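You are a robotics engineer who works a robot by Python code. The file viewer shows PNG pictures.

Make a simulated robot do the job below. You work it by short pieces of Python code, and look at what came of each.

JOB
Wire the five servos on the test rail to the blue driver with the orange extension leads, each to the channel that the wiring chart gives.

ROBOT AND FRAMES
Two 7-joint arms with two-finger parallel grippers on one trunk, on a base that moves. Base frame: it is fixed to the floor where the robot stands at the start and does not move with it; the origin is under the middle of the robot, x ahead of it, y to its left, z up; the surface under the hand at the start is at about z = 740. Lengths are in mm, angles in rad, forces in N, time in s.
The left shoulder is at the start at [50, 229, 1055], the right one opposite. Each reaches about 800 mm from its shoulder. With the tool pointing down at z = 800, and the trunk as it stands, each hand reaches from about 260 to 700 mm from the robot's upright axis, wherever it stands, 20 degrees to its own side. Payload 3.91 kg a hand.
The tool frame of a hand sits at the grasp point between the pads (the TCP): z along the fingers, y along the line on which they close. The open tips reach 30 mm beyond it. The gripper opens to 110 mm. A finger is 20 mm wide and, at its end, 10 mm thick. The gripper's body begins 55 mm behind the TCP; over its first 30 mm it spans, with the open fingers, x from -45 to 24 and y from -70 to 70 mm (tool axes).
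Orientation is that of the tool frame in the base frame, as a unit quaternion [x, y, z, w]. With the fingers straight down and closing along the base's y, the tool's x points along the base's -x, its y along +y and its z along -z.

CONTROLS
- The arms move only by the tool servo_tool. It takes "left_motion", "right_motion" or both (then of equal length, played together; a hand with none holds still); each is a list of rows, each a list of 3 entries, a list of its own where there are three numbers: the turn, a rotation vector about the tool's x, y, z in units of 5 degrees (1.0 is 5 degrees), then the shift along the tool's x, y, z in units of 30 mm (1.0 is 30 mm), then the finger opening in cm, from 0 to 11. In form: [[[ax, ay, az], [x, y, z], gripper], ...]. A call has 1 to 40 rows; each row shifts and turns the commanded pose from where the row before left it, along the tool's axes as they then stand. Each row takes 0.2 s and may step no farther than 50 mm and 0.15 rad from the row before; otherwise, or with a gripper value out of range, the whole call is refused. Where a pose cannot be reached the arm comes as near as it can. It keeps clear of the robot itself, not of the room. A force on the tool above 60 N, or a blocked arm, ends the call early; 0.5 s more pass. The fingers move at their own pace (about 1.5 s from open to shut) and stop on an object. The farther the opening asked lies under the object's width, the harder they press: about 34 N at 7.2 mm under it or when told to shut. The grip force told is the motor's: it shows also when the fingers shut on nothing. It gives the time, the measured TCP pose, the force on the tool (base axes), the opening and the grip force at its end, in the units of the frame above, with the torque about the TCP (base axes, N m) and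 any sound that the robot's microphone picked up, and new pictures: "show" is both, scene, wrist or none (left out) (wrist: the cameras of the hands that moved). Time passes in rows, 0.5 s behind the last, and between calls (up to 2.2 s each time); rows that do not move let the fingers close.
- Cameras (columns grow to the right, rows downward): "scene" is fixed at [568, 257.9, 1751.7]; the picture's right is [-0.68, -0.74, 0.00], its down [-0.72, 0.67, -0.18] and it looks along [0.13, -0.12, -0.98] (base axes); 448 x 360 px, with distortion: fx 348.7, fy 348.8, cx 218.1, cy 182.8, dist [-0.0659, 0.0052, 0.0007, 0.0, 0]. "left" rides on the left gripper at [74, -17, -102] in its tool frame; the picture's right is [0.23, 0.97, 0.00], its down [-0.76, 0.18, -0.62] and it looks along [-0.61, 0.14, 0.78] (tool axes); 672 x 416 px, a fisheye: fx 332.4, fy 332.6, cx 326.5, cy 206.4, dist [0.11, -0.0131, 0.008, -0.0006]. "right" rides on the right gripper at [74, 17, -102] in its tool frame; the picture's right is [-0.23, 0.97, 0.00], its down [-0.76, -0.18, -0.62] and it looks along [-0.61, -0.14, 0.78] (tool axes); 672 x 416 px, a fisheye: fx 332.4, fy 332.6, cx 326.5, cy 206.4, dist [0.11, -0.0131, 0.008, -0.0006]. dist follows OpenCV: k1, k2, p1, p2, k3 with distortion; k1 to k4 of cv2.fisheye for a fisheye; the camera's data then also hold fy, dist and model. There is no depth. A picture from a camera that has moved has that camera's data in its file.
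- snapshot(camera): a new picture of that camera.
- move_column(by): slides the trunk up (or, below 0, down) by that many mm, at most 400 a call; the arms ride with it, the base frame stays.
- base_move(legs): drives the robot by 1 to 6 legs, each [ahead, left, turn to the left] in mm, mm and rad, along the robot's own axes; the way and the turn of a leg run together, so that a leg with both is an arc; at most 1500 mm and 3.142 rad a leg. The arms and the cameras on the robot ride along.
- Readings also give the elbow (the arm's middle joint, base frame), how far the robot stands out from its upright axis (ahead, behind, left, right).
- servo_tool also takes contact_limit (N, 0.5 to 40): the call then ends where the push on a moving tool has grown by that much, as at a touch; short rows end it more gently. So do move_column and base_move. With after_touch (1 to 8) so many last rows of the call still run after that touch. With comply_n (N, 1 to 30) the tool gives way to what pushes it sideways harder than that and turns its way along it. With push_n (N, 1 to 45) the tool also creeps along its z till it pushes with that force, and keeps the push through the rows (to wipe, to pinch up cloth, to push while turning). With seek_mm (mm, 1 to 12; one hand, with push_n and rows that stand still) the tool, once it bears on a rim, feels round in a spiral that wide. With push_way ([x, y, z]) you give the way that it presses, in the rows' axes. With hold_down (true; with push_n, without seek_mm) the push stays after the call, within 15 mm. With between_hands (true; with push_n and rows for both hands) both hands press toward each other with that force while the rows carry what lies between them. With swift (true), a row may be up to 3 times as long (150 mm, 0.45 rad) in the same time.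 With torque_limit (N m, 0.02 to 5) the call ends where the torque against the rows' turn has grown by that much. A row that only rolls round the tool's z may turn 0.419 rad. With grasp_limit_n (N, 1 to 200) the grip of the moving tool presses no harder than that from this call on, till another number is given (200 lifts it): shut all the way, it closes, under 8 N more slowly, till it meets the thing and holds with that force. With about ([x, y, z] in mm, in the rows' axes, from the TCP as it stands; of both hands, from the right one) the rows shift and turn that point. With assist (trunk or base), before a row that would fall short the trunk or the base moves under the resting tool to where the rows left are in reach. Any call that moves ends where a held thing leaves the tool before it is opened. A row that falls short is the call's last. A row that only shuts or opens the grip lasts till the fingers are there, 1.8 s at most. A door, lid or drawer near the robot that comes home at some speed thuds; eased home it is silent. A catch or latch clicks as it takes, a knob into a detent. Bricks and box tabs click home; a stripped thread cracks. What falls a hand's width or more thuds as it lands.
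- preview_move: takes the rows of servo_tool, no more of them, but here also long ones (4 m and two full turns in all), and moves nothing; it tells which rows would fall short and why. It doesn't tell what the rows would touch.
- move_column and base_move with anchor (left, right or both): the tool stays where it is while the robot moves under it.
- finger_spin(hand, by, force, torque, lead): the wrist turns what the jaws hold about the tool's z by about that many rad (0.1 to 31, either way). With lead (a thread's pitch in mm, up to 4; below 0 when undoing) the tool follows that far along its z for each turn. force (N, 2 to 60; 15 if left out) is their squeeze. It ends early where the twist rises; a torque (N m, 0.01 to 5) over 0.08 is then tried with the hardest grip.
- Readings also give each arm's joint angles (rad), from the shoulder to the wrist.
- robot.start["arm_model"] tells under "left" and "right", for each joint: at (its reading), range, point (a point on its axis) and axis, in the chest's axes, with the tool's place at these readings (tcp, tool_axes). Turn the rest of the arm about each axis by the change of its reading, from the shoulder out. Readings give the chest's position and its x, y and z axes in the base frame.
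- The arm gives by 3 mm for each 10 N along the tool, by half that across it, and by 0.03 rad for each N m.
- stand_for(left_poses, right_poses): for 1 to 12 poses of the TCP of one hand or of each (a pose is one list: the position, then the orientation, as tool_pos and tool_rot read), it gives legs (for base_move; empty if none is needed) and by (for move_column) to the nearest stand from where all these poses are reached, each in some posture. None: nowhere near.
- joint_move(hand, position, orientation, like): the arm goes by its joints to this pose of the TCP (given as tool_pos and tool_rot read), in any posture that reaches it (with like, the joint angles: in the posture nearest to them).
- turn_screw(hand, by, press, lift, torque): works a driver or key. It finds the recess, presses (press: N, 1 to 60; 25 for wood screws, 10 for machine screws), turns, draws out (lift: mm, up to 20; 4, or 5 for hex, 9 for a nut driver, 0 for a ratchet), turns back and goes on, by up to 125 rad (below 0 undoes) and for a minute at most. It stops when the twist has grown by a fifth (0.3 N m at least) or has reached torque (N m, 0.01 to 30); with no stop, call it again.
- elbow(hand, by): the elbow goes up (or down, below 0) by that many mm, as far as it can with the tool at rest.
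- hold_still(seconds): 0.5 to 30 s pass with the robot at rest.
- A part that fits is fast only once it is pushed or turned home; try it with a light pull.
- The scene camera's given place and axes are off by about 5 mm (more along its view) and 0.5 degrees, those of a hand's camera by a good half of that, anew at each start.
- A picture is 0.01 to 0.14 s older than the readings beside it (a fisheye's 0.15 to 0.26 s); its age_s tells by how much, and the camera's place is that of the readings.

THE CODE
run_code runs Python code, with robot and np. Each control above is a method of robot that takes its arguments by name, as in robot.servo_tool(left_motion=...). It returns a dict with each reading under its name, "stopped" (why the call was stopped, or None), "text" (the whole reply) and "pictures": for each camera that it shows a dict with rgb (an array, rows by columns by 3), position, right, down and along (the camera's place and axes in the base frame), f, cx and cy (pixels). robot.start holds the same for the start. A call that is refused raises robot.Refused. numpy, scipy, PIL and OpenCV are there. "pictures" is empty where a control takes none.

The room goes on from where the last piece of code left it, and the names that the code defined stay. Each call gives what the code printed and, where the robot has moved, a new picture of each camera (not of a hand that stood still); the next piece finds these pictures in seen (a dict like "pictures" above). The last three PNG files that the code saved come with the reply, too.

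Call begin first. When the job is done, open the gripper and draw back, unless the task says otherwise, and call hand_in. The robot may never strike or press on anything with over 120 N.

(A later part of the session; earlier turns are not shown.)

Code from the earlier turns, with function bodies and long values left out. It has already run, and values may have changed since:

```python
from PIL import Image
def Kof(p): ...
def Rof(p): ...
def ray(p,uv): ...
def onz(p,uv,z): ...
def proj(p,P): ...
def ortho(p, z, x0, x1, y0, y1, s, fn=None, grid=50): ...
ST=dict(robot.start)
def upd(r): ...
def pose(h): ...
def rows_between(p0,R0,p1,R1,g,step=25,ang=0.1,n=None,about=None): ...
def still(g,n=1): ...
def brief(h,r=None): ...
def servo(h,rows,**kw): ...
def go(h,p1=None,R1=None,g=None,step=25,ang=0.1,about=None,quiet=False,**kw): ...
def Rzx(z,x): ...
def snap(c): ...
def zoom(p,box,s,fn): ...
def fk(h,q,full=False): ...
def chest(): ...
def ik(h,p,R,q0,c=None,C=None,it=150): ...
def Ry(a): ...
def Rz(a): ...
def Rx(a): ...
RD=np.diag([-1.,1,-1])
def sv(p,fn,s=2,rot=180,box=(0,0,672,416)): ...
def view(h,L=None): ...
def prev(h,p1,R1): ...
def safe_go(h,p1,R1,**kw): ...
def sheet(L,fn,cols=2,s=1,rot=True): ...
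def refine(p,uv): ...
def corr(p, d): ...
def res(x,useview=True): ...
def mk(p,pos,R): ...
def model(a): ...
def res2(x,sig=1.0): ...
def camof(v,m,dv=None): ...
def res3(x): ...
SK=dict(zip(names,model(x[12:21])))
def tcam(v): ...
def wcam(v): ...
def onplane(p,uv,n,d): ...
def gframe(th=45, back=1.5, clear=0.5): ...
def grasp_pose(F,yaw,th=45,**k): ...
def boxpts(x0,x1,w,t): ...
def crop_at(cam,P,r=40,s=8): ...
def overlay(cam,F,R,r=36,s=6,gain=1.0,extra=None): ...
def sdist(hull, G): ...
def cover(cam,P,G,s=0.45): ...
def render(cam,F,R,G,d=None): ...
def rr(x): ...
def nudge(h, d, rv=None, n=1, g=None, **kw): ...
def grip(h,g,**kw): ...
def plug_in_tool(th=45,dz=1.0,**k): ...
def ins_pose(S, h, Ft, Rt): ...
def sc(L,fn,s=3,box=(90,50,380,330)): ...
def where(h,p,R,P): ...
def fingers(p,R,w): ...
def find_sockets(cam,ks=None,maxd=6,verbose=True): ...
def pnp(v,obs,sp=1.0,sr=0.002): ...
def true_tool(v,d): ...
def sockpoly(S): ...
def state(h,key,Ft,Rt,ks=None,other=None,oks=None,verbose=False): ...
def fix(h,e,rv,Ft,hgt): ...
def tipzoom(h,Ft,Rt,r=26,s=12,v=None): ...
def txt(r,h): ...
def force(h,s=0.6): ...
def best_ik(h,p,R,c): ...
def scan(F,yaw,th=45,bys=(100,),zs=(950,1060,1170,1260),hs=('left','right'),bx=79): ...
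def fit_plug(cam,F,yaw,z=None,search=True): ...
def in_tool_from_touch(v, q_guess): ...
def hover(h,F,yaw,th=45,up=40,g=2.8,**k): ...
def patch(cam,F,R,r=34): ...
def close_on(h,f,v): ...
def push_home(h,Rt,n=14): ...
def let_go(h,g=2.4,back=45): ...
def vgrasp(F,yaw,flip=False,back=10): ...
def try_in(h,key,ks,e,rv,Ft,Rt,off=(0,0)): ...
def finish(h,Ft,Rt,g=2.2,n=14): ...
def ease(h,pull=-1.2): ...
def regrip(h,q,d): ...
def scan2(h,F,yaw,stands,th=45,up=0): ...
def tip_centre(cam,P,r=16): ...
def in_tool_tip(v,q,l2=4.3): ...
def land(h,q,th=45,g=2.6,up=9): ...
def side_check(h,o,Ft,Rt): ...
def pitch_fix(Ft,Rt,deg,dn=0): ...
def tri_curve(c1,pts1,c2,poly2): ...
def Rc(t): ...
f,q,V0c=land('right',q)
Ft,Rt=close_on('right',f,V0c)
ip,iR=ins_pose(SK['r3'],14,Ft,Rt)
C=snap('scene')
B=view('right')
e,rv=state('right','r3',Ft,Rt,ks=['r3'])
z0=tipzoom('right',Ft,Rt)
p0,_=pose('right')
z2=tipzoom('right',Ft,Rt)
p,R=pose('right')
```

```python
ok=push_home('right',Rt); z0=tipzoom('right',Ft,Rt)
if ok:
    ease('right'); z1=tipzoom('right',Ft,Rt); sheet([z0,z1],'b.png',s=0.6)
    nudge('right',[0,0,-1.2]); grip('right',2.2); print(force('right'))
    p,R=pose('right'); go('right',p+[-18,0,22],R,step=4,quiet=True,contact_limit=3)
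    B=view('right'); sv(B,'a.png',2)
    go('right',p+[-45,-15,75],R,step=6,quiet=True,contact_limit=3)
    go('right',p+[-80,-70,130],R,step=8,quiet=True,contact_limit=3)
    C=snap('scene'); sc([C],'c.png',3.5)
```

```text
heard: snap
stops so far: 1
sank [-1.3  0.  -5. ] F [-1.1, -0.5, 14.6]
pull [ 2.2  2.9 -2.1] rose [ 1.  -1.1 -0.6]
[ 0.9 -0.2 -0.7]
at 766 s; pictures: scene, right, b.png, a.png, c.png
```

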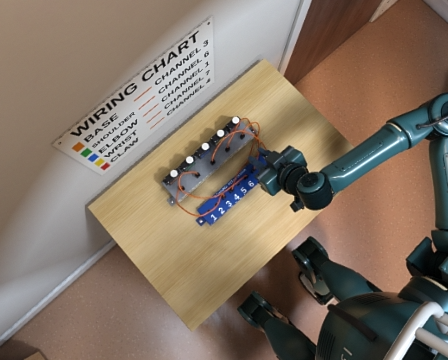

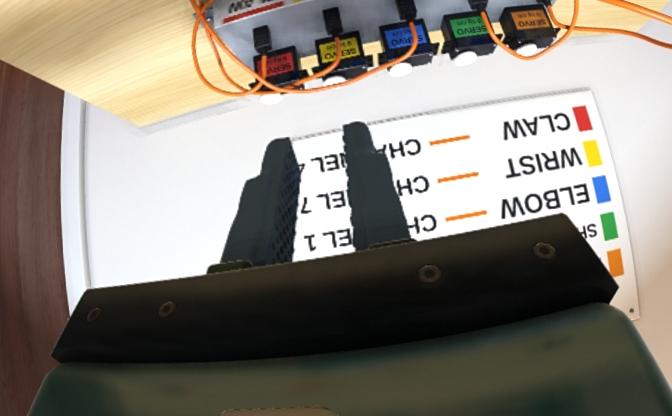

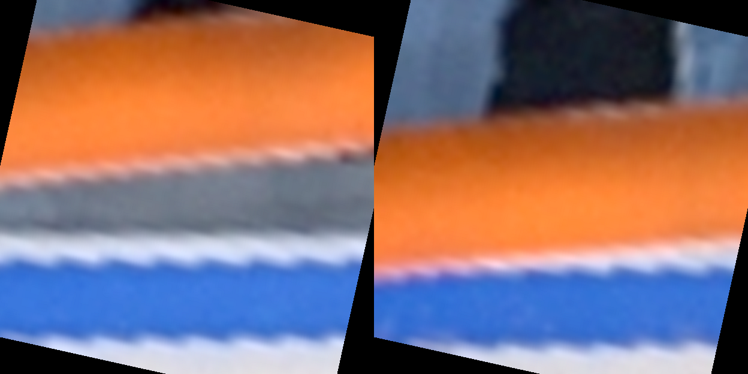

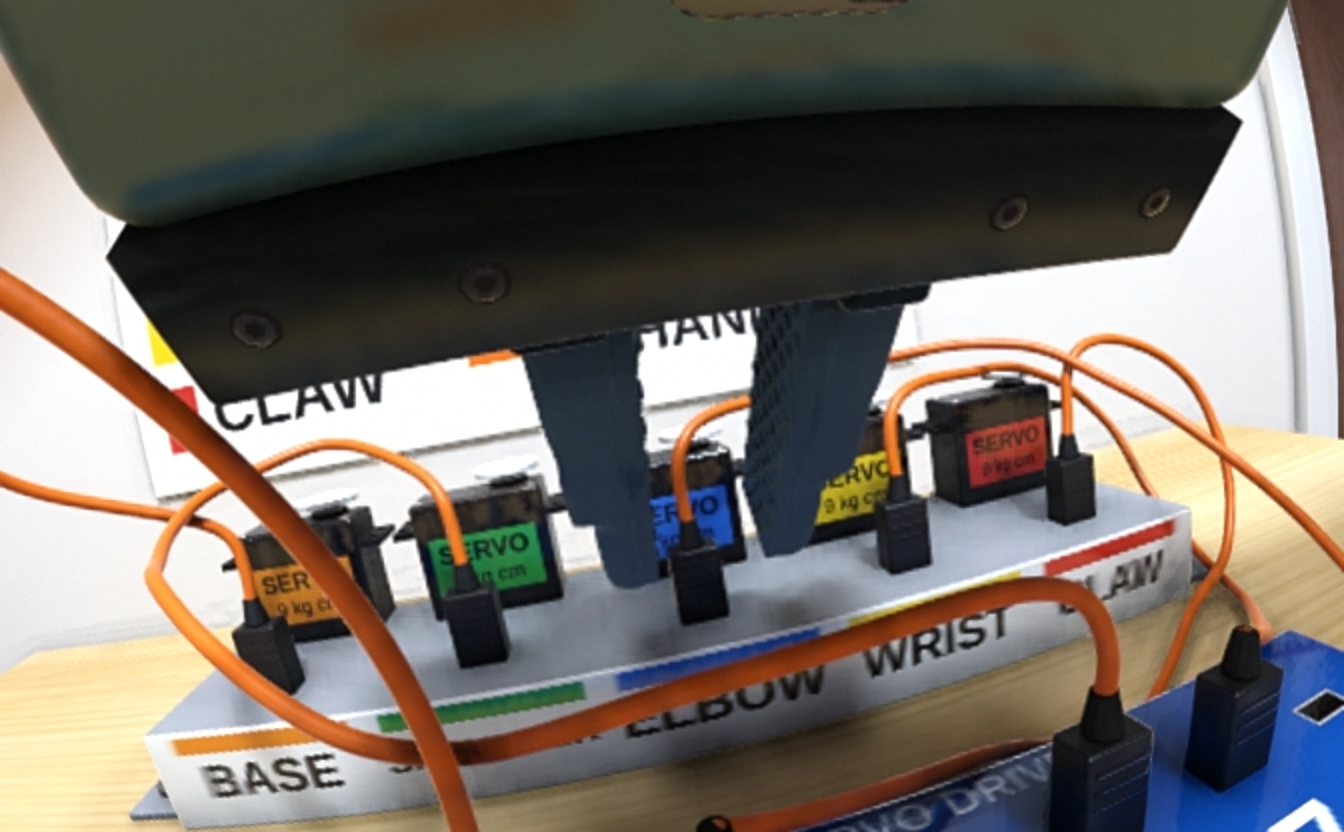

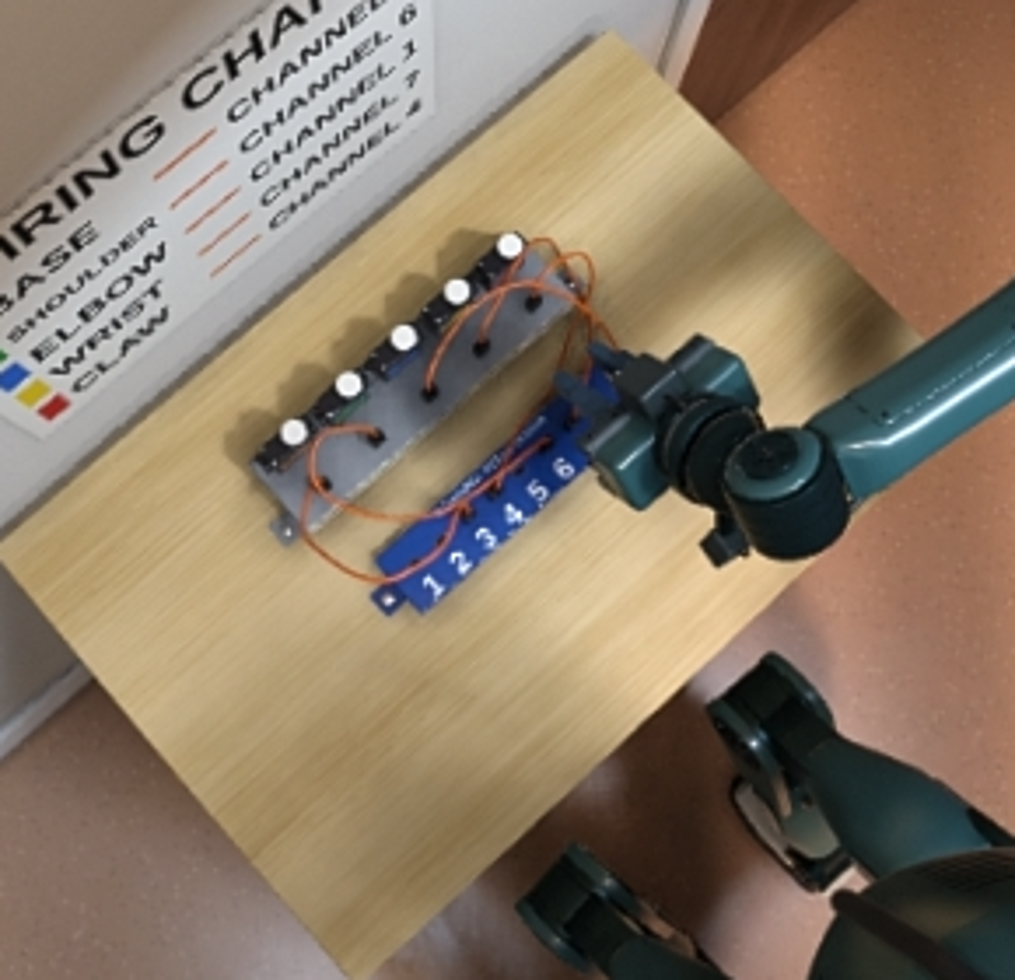

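```python
safe_go('right',[600,-50,920],Ry(5)@RD,g=11,quiet=True)
B=view('right'); ortho(wcam(B),744,450,800,-220,150,3,'b.png'); sv(B,'a.png',2)
```

```text
at 769 s; pictures: scene, right, b.png, a.png
```

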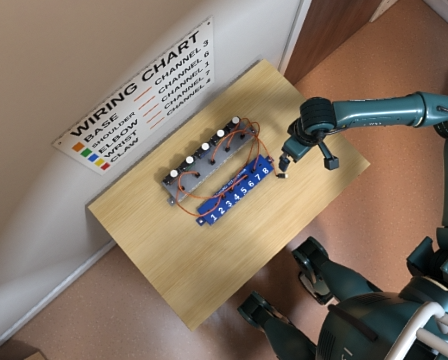

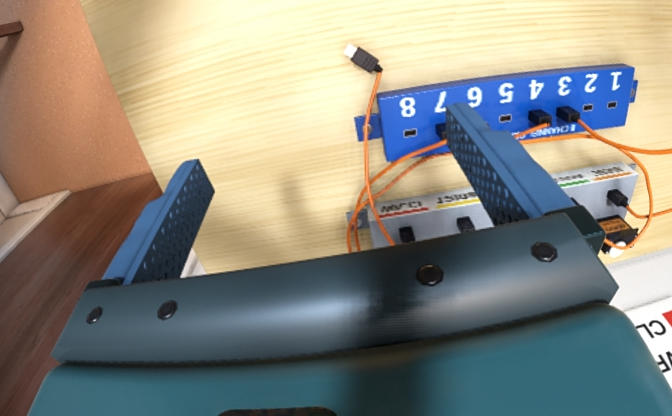

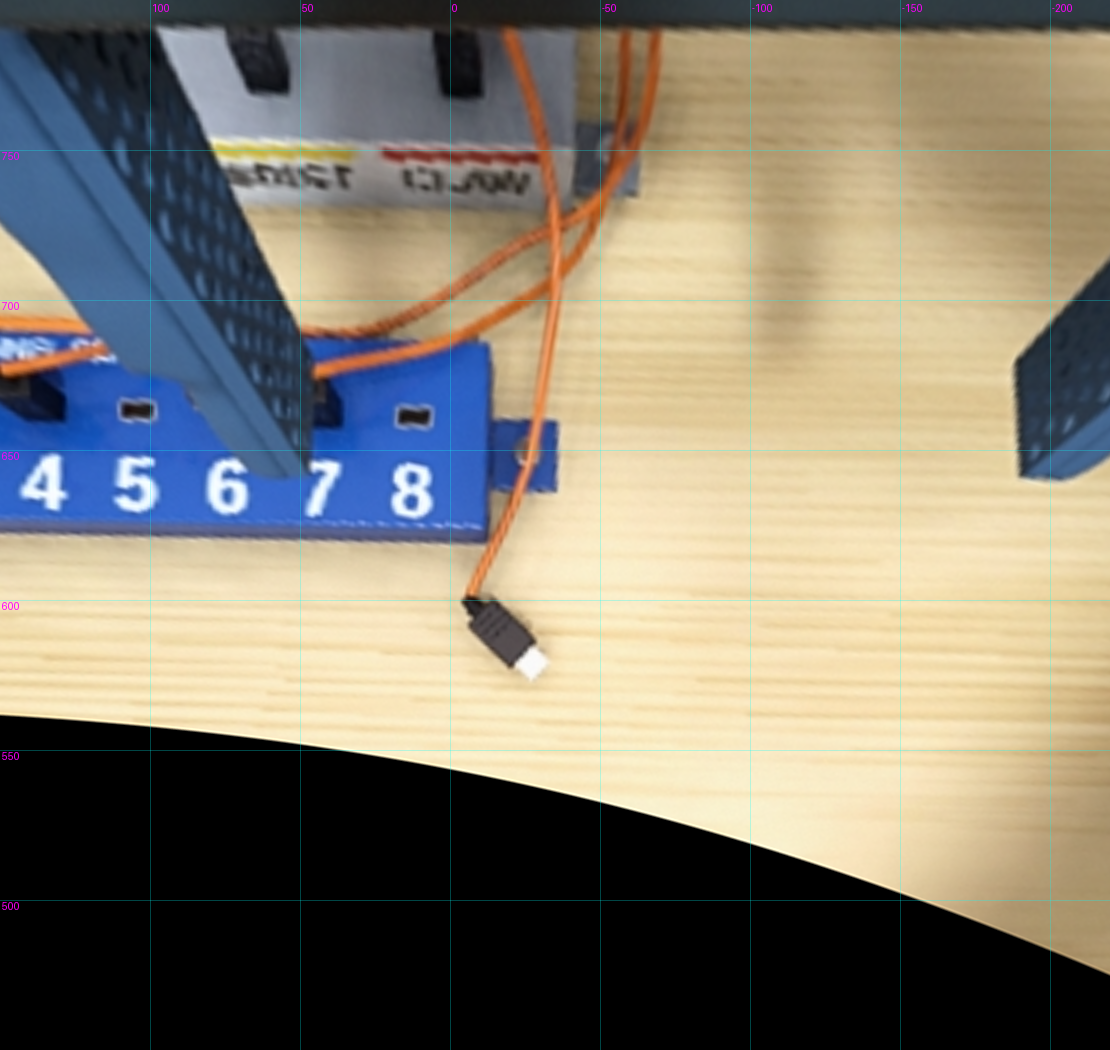

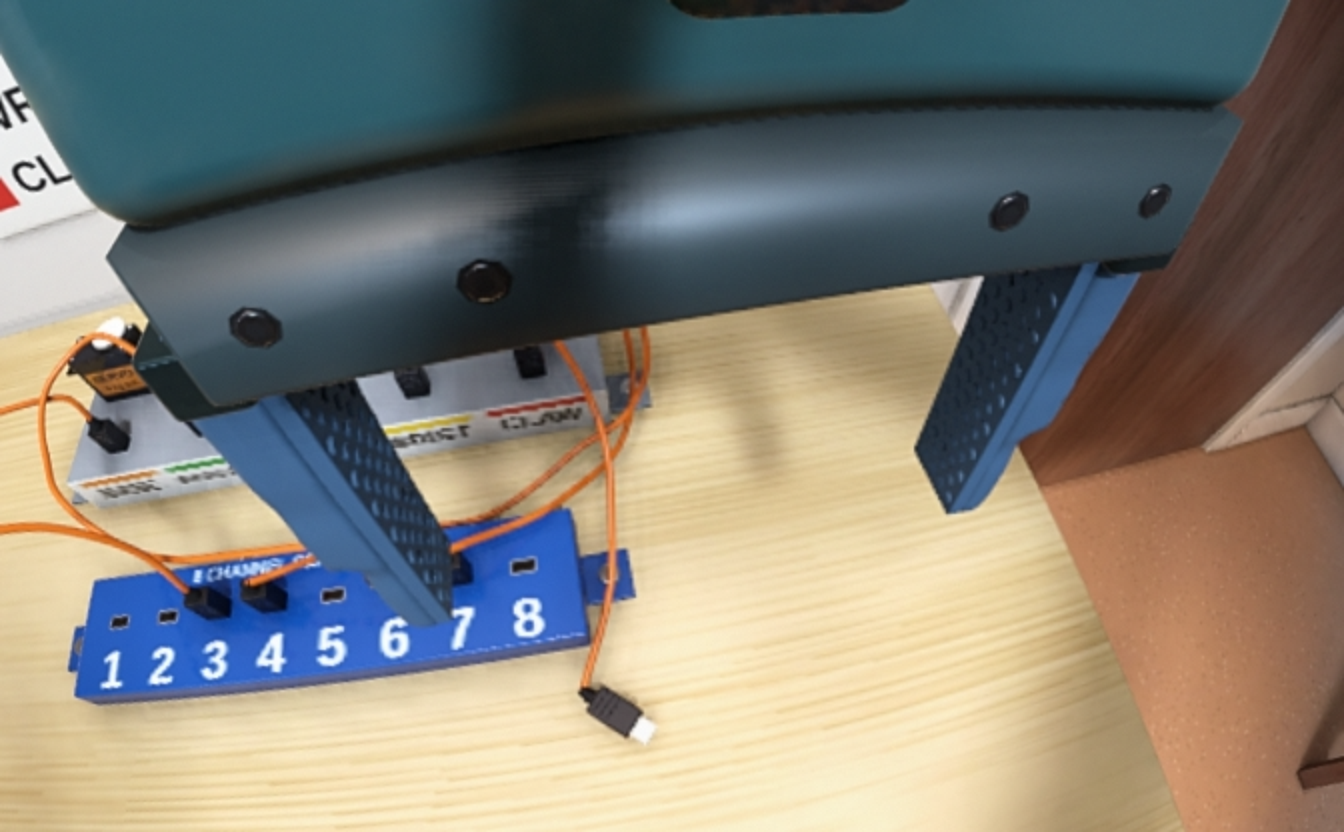

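```python
qE,c=fit_plug(wcam(B),[582,-24],-137); print(qE,c)
gp,gR=vgrasp(qE[:2],qE[2],flip=True,back=7)
safe_go('right',[570,-40,930],Rz(-100)@RD,g=2.6,quiet=True)
safe_go('right',gp+[0,0,100],gR,quiet=True)
safe_go('right',gp+[0,0,25],gR,step=6,quiet=True,contact_limit=3)
v=view('right'); qE,c=fit_plug(wcam(v),qE[:2],qE[2],search=False); print(qE,c)
gp,gR=vgrasp(qE[:2],qE[2],flip=True,back=7)
go('right',gp+[0,0,3],gR,step=3,quiet=True,contact_limit=3)
nudge('right',[0,0,-6],n=8,contact_limit=2.5); brief('right'); v0=view('right')
nudge('right',[0,0,0.8]); grip('right',0); servo('right',still(0,2)); brief('right')
if 10.5<ST['right_grip_width']<13.5:
    p,R=pose('right'); go('right',p+[-5,0,15],R,step=4,quiet=True)
    gp2,gR2=vgrasp([503,-12],-125,flip=True,back=7)
    safe_go('right',gp2+[0,0,10],gR2,step=5,quiet=True,contact_limit=3)
    nudge('right',[0,0,-13],n=13,contact_limit=2.5); nudge('right',[0,0,0.5]); grip('right',2.6)
    p,R=pose('right'); go('right',p+[0,0,60],R,step=8,quiet=True)
    v1=view('right'); sheet([v0,v1],'a.png',rot=False)
```

```text
[ 581.61  -24.63 -134.8 ] 45.93005992053564
[ 582.01  -23.2  -134.01] 250.38392735539747
STOPPED stopped in row 8 (right hand): the force on the tool changed by as much as was asked; the commanded pose now lies on the row's line, as far along as the tool got
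right t 782.7 p [585.9 -18.  770.6] z [-0.    0.01 -1.  ] x [0.7  0.72 0.  ] F [-0.4, -0.6, 0.5] w 25.9 0.1 q [1.587, 0.771, -1.93, 1.827, -1.646, 1.229, 0.272] stop stopped in row 8 (right hand): the force on the tool changed by as much as was asked; the commanded pose now lies on the row's line, as far along as the tool got
right t 784.8 p [585.3 -19.6 769.6] z [-0.    0.01 -1.  ] x [0.7  0.72 0.  ] F [-0.5, -0.2, 0.6] w 11.7 34.2 q [1.587, 0.771, -1.929, 1.826, -1.646, 1.229, 0.269] stop None
STOPPED stopped in row 12 (right hand): the force on the tool changed by as much as was asked; the commanded pose now lies on the row's line, as far along as the tool got
at 796 s; pictures: scene, right, a.png
```

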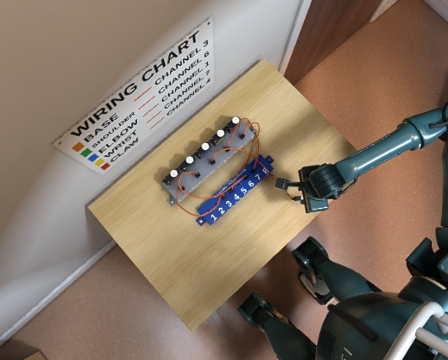

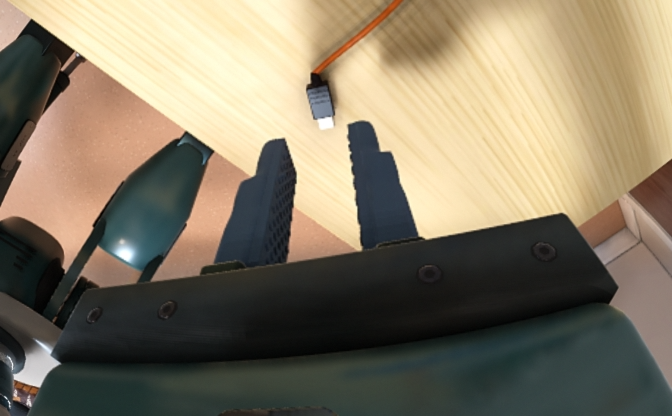

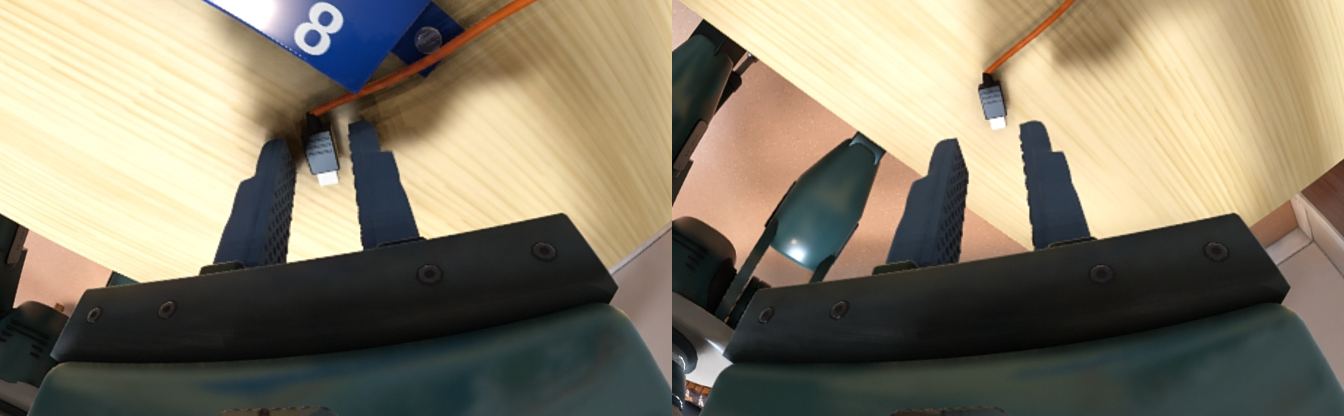

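```python
safe_go('right',[470,-120,950],Rz(-70)@RD,quiet=True)
safe_go('right',[400,-290,960],Rz(-25)@RD,g=11,quiet=True)
r=upd(robot.base_move(legs=[[0,-90,0]],contact_limit=15)); print(r['stopped'],ST['robot x, y, heading'],ST['stands out'])
gp,gR=grasp_pose([503,-12],-125,back=2.5)
safe_go('left',[480,200,960],Rz(55)@RD,g=2.8,quiet=True)
print(prev('left',gp,gR))
safe_go('left',gp+[0,0,110],gR,quiet=True)
q=hover('left',[503,-12],-125)
```

```text
None [146.8, 84.2, 0.008] [297.0, 295.0, 597.0, 586.0]
every row is in reach
left t 808.7 p [519.5  11.8 808.8] z [-0.41 -0.58 -0.7 ] x [-0.41 -0.57  0.71] F [-0.8, -0.8, -0.2] w 27.8 0.1 q [1.182, 0.335, -1.438, 1.573, -1.241, 1.159, -1.129] stop None
   err [-1.16 -1.42  0.02] [-0.29  0.01 -0.25]
plug [ 503.61  -12.1  -125.7 ] 70.28077223939373
at 809 s; pictures: scene, right, left, a.png
```

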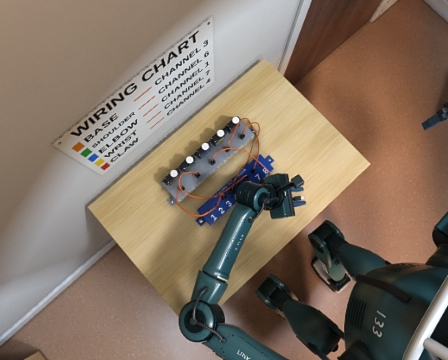

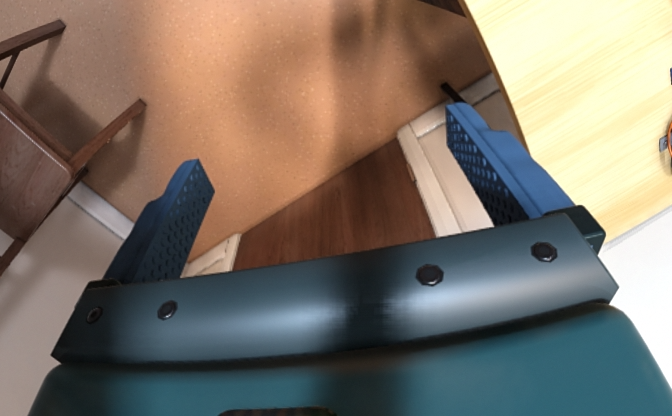

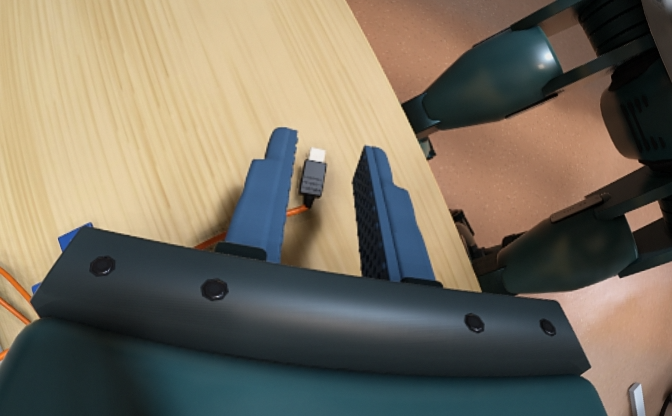

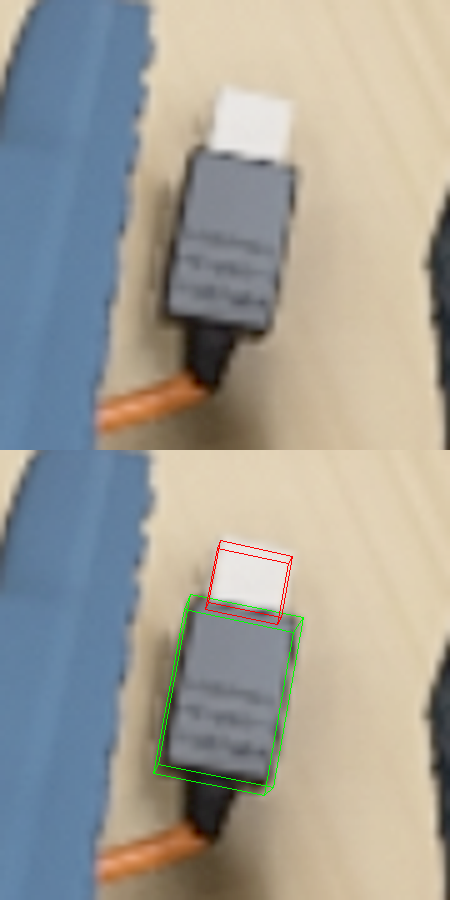

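```python
f,q,V0c=land('left',q)
Ft,Rt=close_on('left',f,V0c); print(Ft)
p,R=pose('left')
go('left',p+[8,3,30],R,step=6,quiet=True)
go('left',[550,25,880],R,step=10,quiet=True,contact_limit=3)
ip,iR=ins_pose(SK['d1'],14,Ft,Rt)
r=safe_go('left',[555,70,950],iR,step=12,ang=0.07)
B=view('left'); sv(B,'a.png',2); C=snap('scene'); sc([C],'c.png',3.5)
```

```text
plug [503.02 -13.01 745.8 ] 230.9375 was [ 503.61  -12.1  -125.7 ]
STOPPED stopped in row 9 (left hand): the force on the tool changed by as much as was asked; the commanded pose now lies on the row's line, as far along as the tool got
corner z 740.85 in tool [ 4.24  0.7  38.51] 257.25 off [-0.56 -0.7  -0.04]
left t 816.7 p [519.8  13.  768. ] z [-0.41 -0.58 -0.71] x [-0.41 -0.58  0.71] F [0.0, -0.2, -0.1] w 11.5 33.7 q [1.119, 0.312, -1.466, 1.499, -1.269, 1.14, -1.21] stop None
[ 4.03  0.   39.  ]
left t 828.3 p [555.4  68.7 948.5] z [ 0.71 -0.01 -0.71] x [-0.71  0.01 -0.71] F [0.4, 0.1, 1.5] w 11.5 34.1 q [1.89, 0.195, -1.751, 2.128, -2.105, 1.58, -1.192] stop None
   err [ 0.4 -1.3 -1.5] [ 0.07 -0.07  0.24]
at 829 s; pictures: scene, left, b.png, a.png, c.png
```

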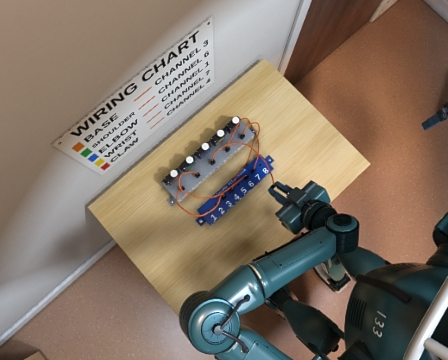

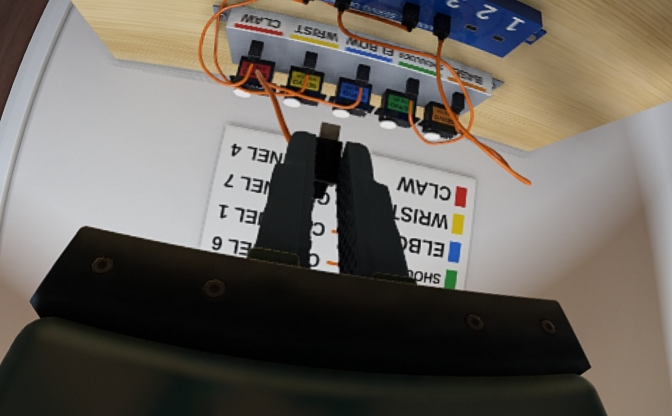

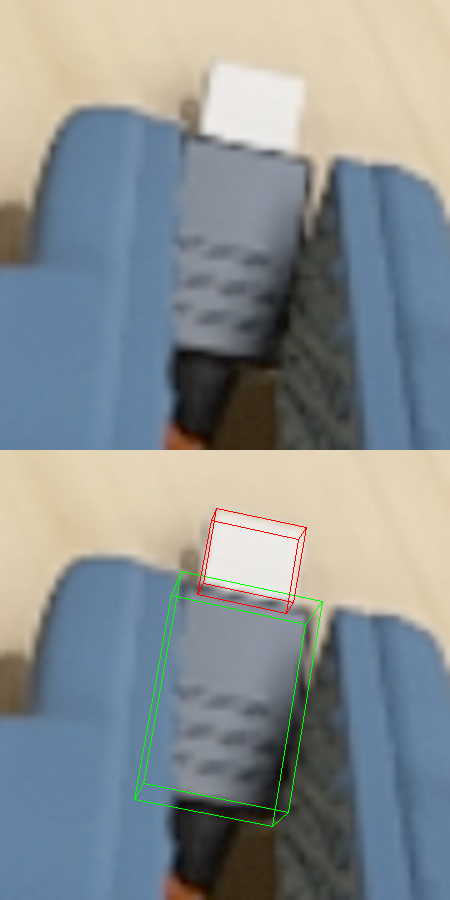

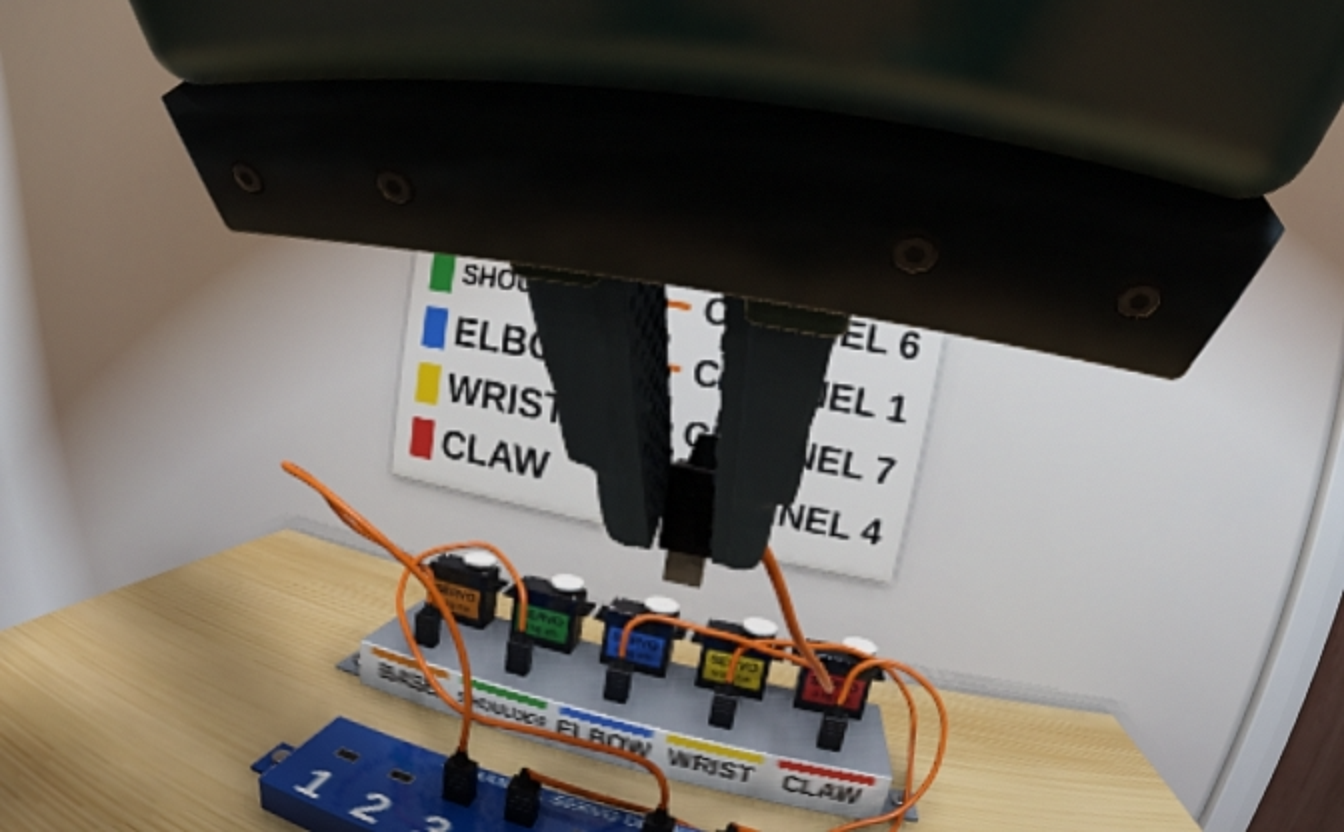

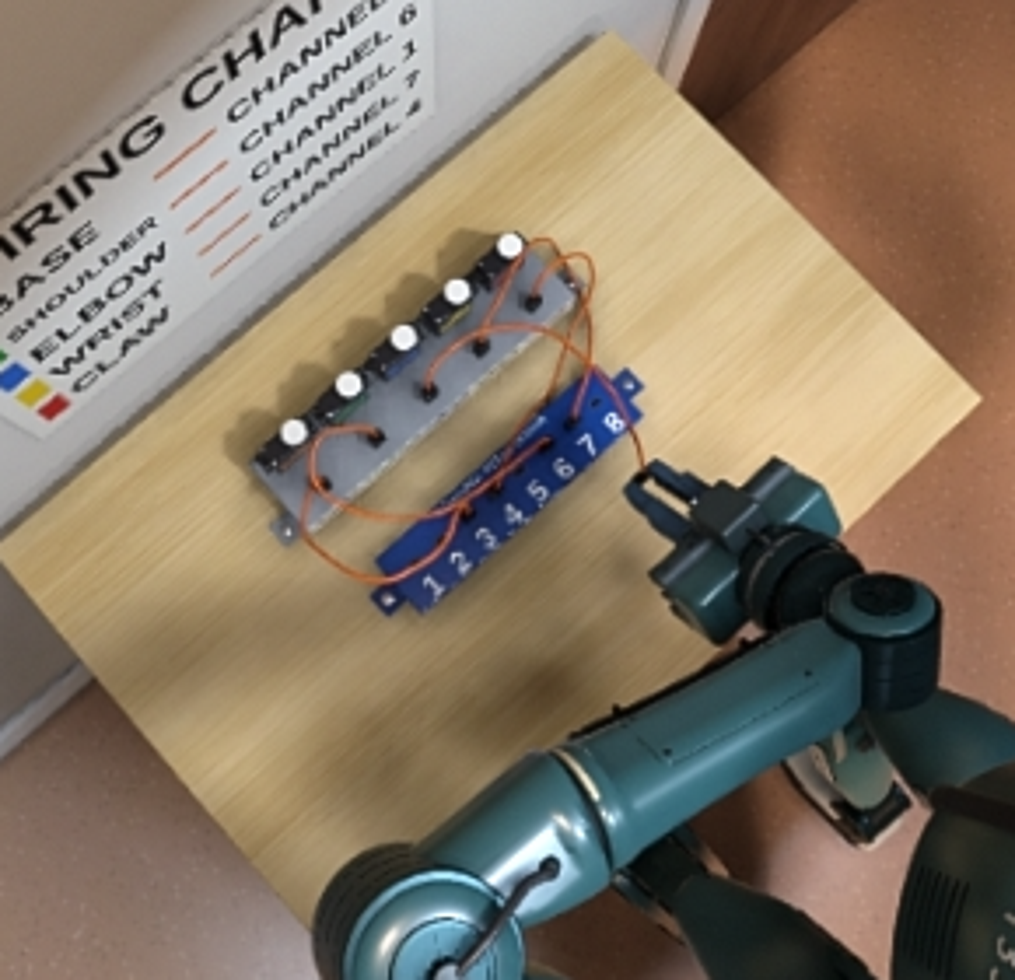

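```python
safe_go('left',[560,170,935],iR,step=10,quiet=True,contact_limit=3)
safe_go('left',[590,214,860],iR,step=8,quiet=True,contact_limit=3)
safe_go('left',ip+[-20,0,8],iR,step=6,quiet=True,contact_limit=3)
safe_go('left',ip,iR,step=4,contact_limit=3)
e,rv=state('left','d1',Ft,Rt,ks=['d1','d2','d5'],verbose=True)
B=view('left'); sv(B,'b.png',2)
```

```text
left t 841.8 p [634.2 214.4 801.8] z [ 0.71 -0.01 -0.71] x [-0.71  0.01 -0.71] F [-0.6, -0.1, 0.4] w 11.5 34.5 q [1.628, 0.634, -2.084, 2.082, -2.632, 1.192, -1.323] stop None
   err [ 0.61  0.16 -0.69] [ 0.09 -0.07  0.49]
d1 [333.1  112.01] [-1.45  9.31] 2.04 False
d2 [272.1   98.98] [-1.7   0.28] 0.78 True
d5 [97.74 70.28] [1.44 0.79] 0.81 True
pnp [-2.71  1.01  0.88] [-0.    0.01 -0.02] rms 0.030087943948462016
['d2', 'd5'] tip-socket [-2.25  1.13  7.02] turn needed [-0.09  0.06 -0.47]
at 843 s; pictures: scene, left, a.png, b.png
```

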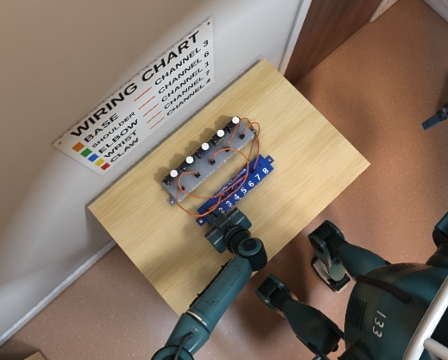

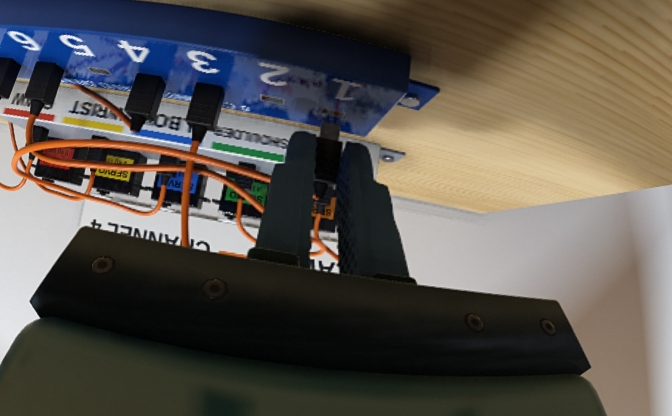

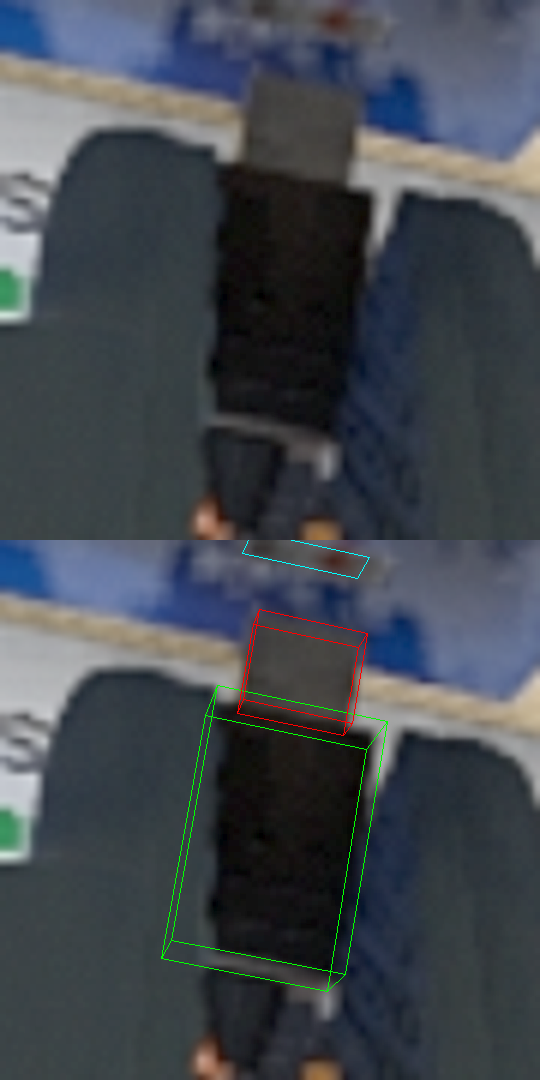

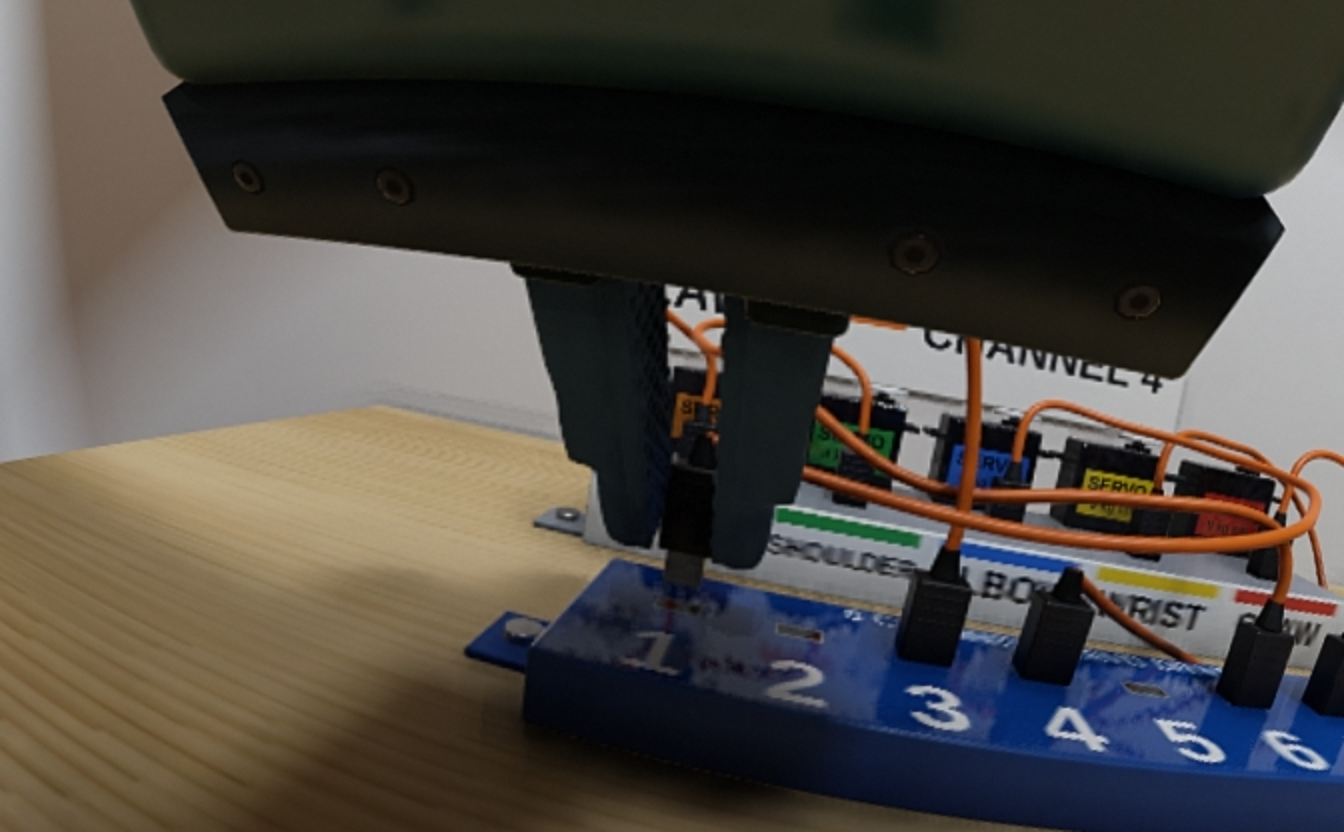

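```python
e,rv=try_in('left','d1',['d2','d5'],e*[0.7,0.7,1],rv*0.7,Ft,Rt,off=(0,0))
Image.open('a.png').save('c.png')
```

```text
pnp [ 2.54 -0.88 -0.79] [-0.16 -0.    0.07] rms 0.08892864478541952
['d2', 'd5'] tip-socket [ 2.2  -2.39  0.46] turn needed [0.06 0.07 0.05]
STOPPED stopped in row 9 (left hand): the force on the tool changed by as much as was asked; the commanded pose now lies on the row's line, as far along as the tool got
[-0.4  1.5 -2.5]
pnp [-0.16 -0.37 -0.11] [-0.05  0.    0.01] rms 0.033573102826165824
['d2', 'd5'] tip-socket [-1.41  1.19 -0.93] turn needed [ 0.05 -0.09  0.16]
at 849 s; pictures: scene, left, a.png, c.png
```

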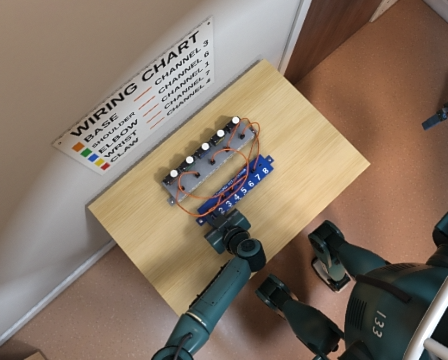

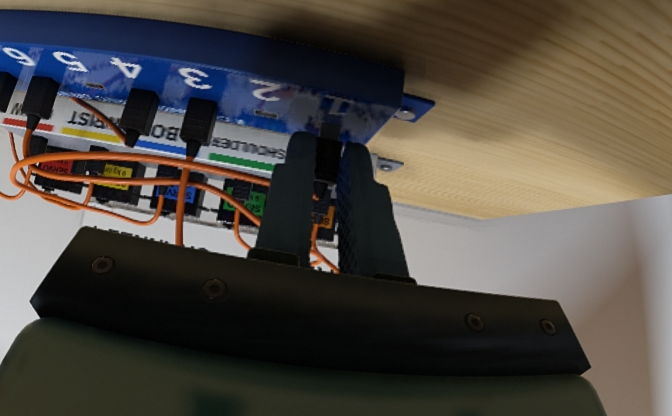

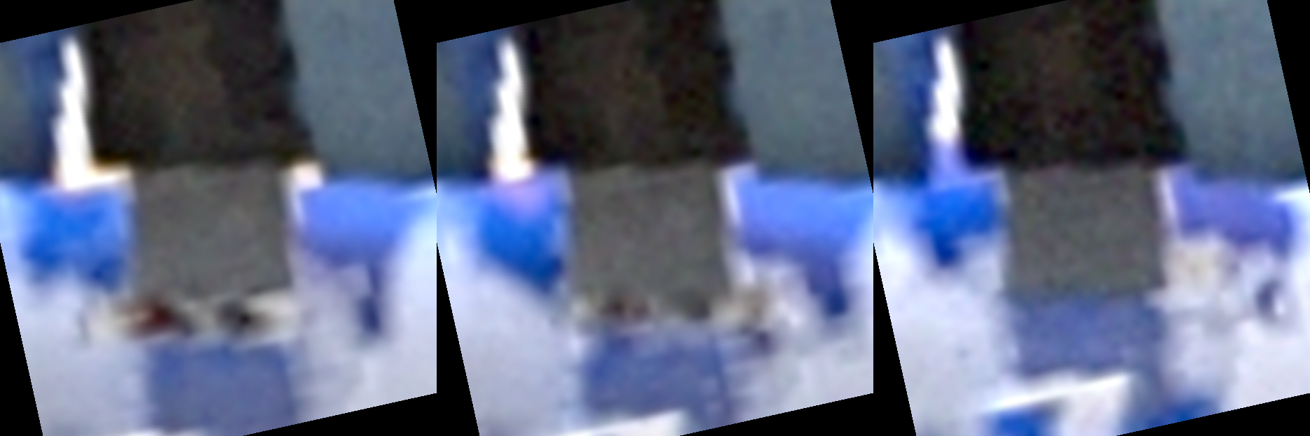

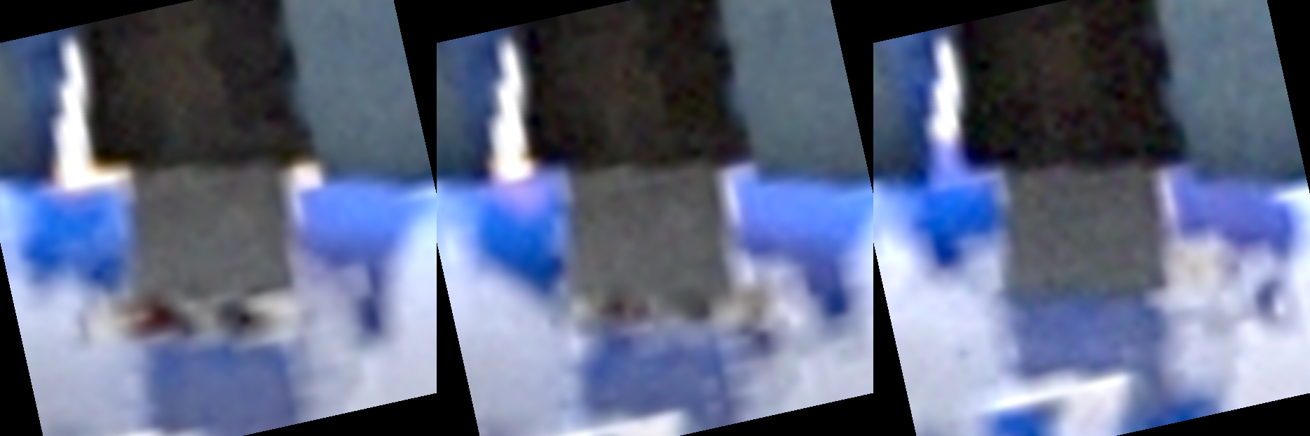

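```python
nudge('left',[0,0,1.5]); nudge('left',[1.2,-1.3,0],n=2); z1=tipzoom('left',Ft,Rt)
p0,_=pose('left'); r=nudge('left',[0,0,-8],n=13,contact_limit=5); print(pose('left')[0]-p0)
z2=tipzoom('left',Ft,Rt); e,rv=state('left','d1',Ft,Rt,ks=['d2','d5']); sheet([z1,z2],'a.png',cols=2,s=0.9)
```

```text
STOPPED stopped in row 11 (left hand): the force on the tool changed by as much as was asked; the commanded pose now lies on the row's line, as far along as the tool got
[ 0.7 -1.1 -3.3]
pnp [-0.11  0.96 -0.05] [ 0.01  0.   -0.  ] rms 0.010200392605122833
['d2', 'd5'] tip-socket [ 0.07  0.46 -3.46] turn needed [ 0.1  -0.04  0.22]
at 854 s; pictures: scene, a.png
```

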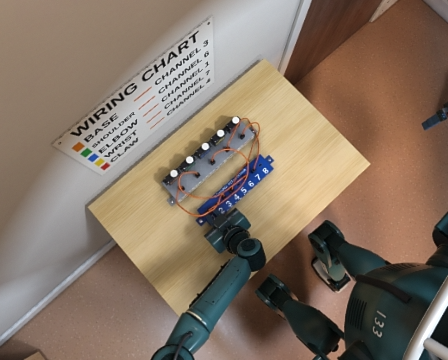

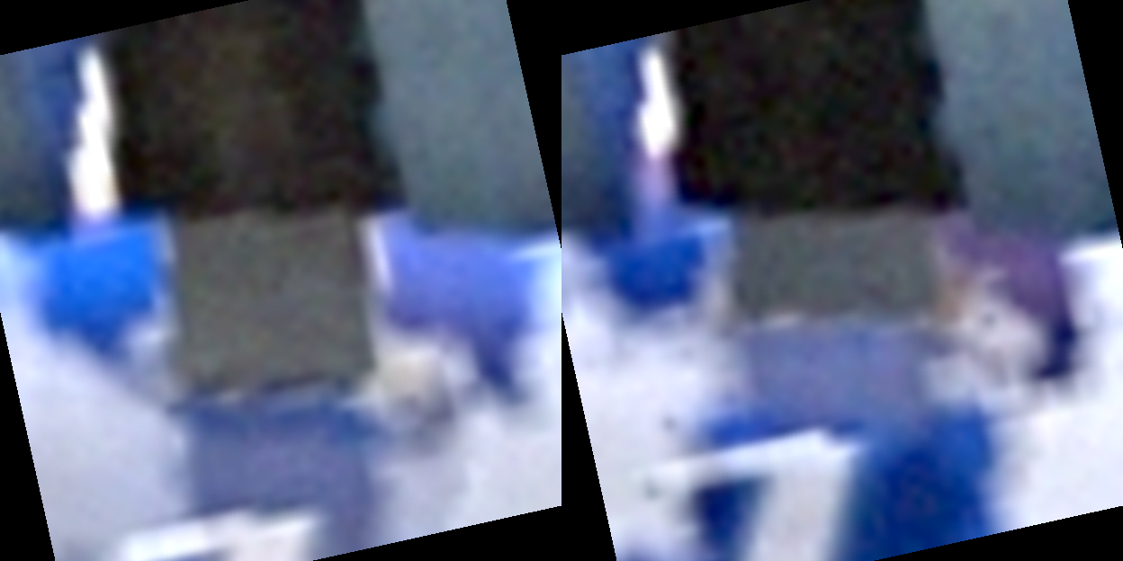

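```python
finish('left',Ft,Rt,g=2.0)
```

```text
heard: snap
stops so far: 1
sank [-1.7  0.9 -6.7] F [-2.9, 0.8, 13.0]
pull [ 2.9 -1.9 -1.7] rose [ 0.5 -0.6  0.6]
[ 0.  -0.2 -0.3]
at 867 s; pictures: scene, left, b.png, a.png
```

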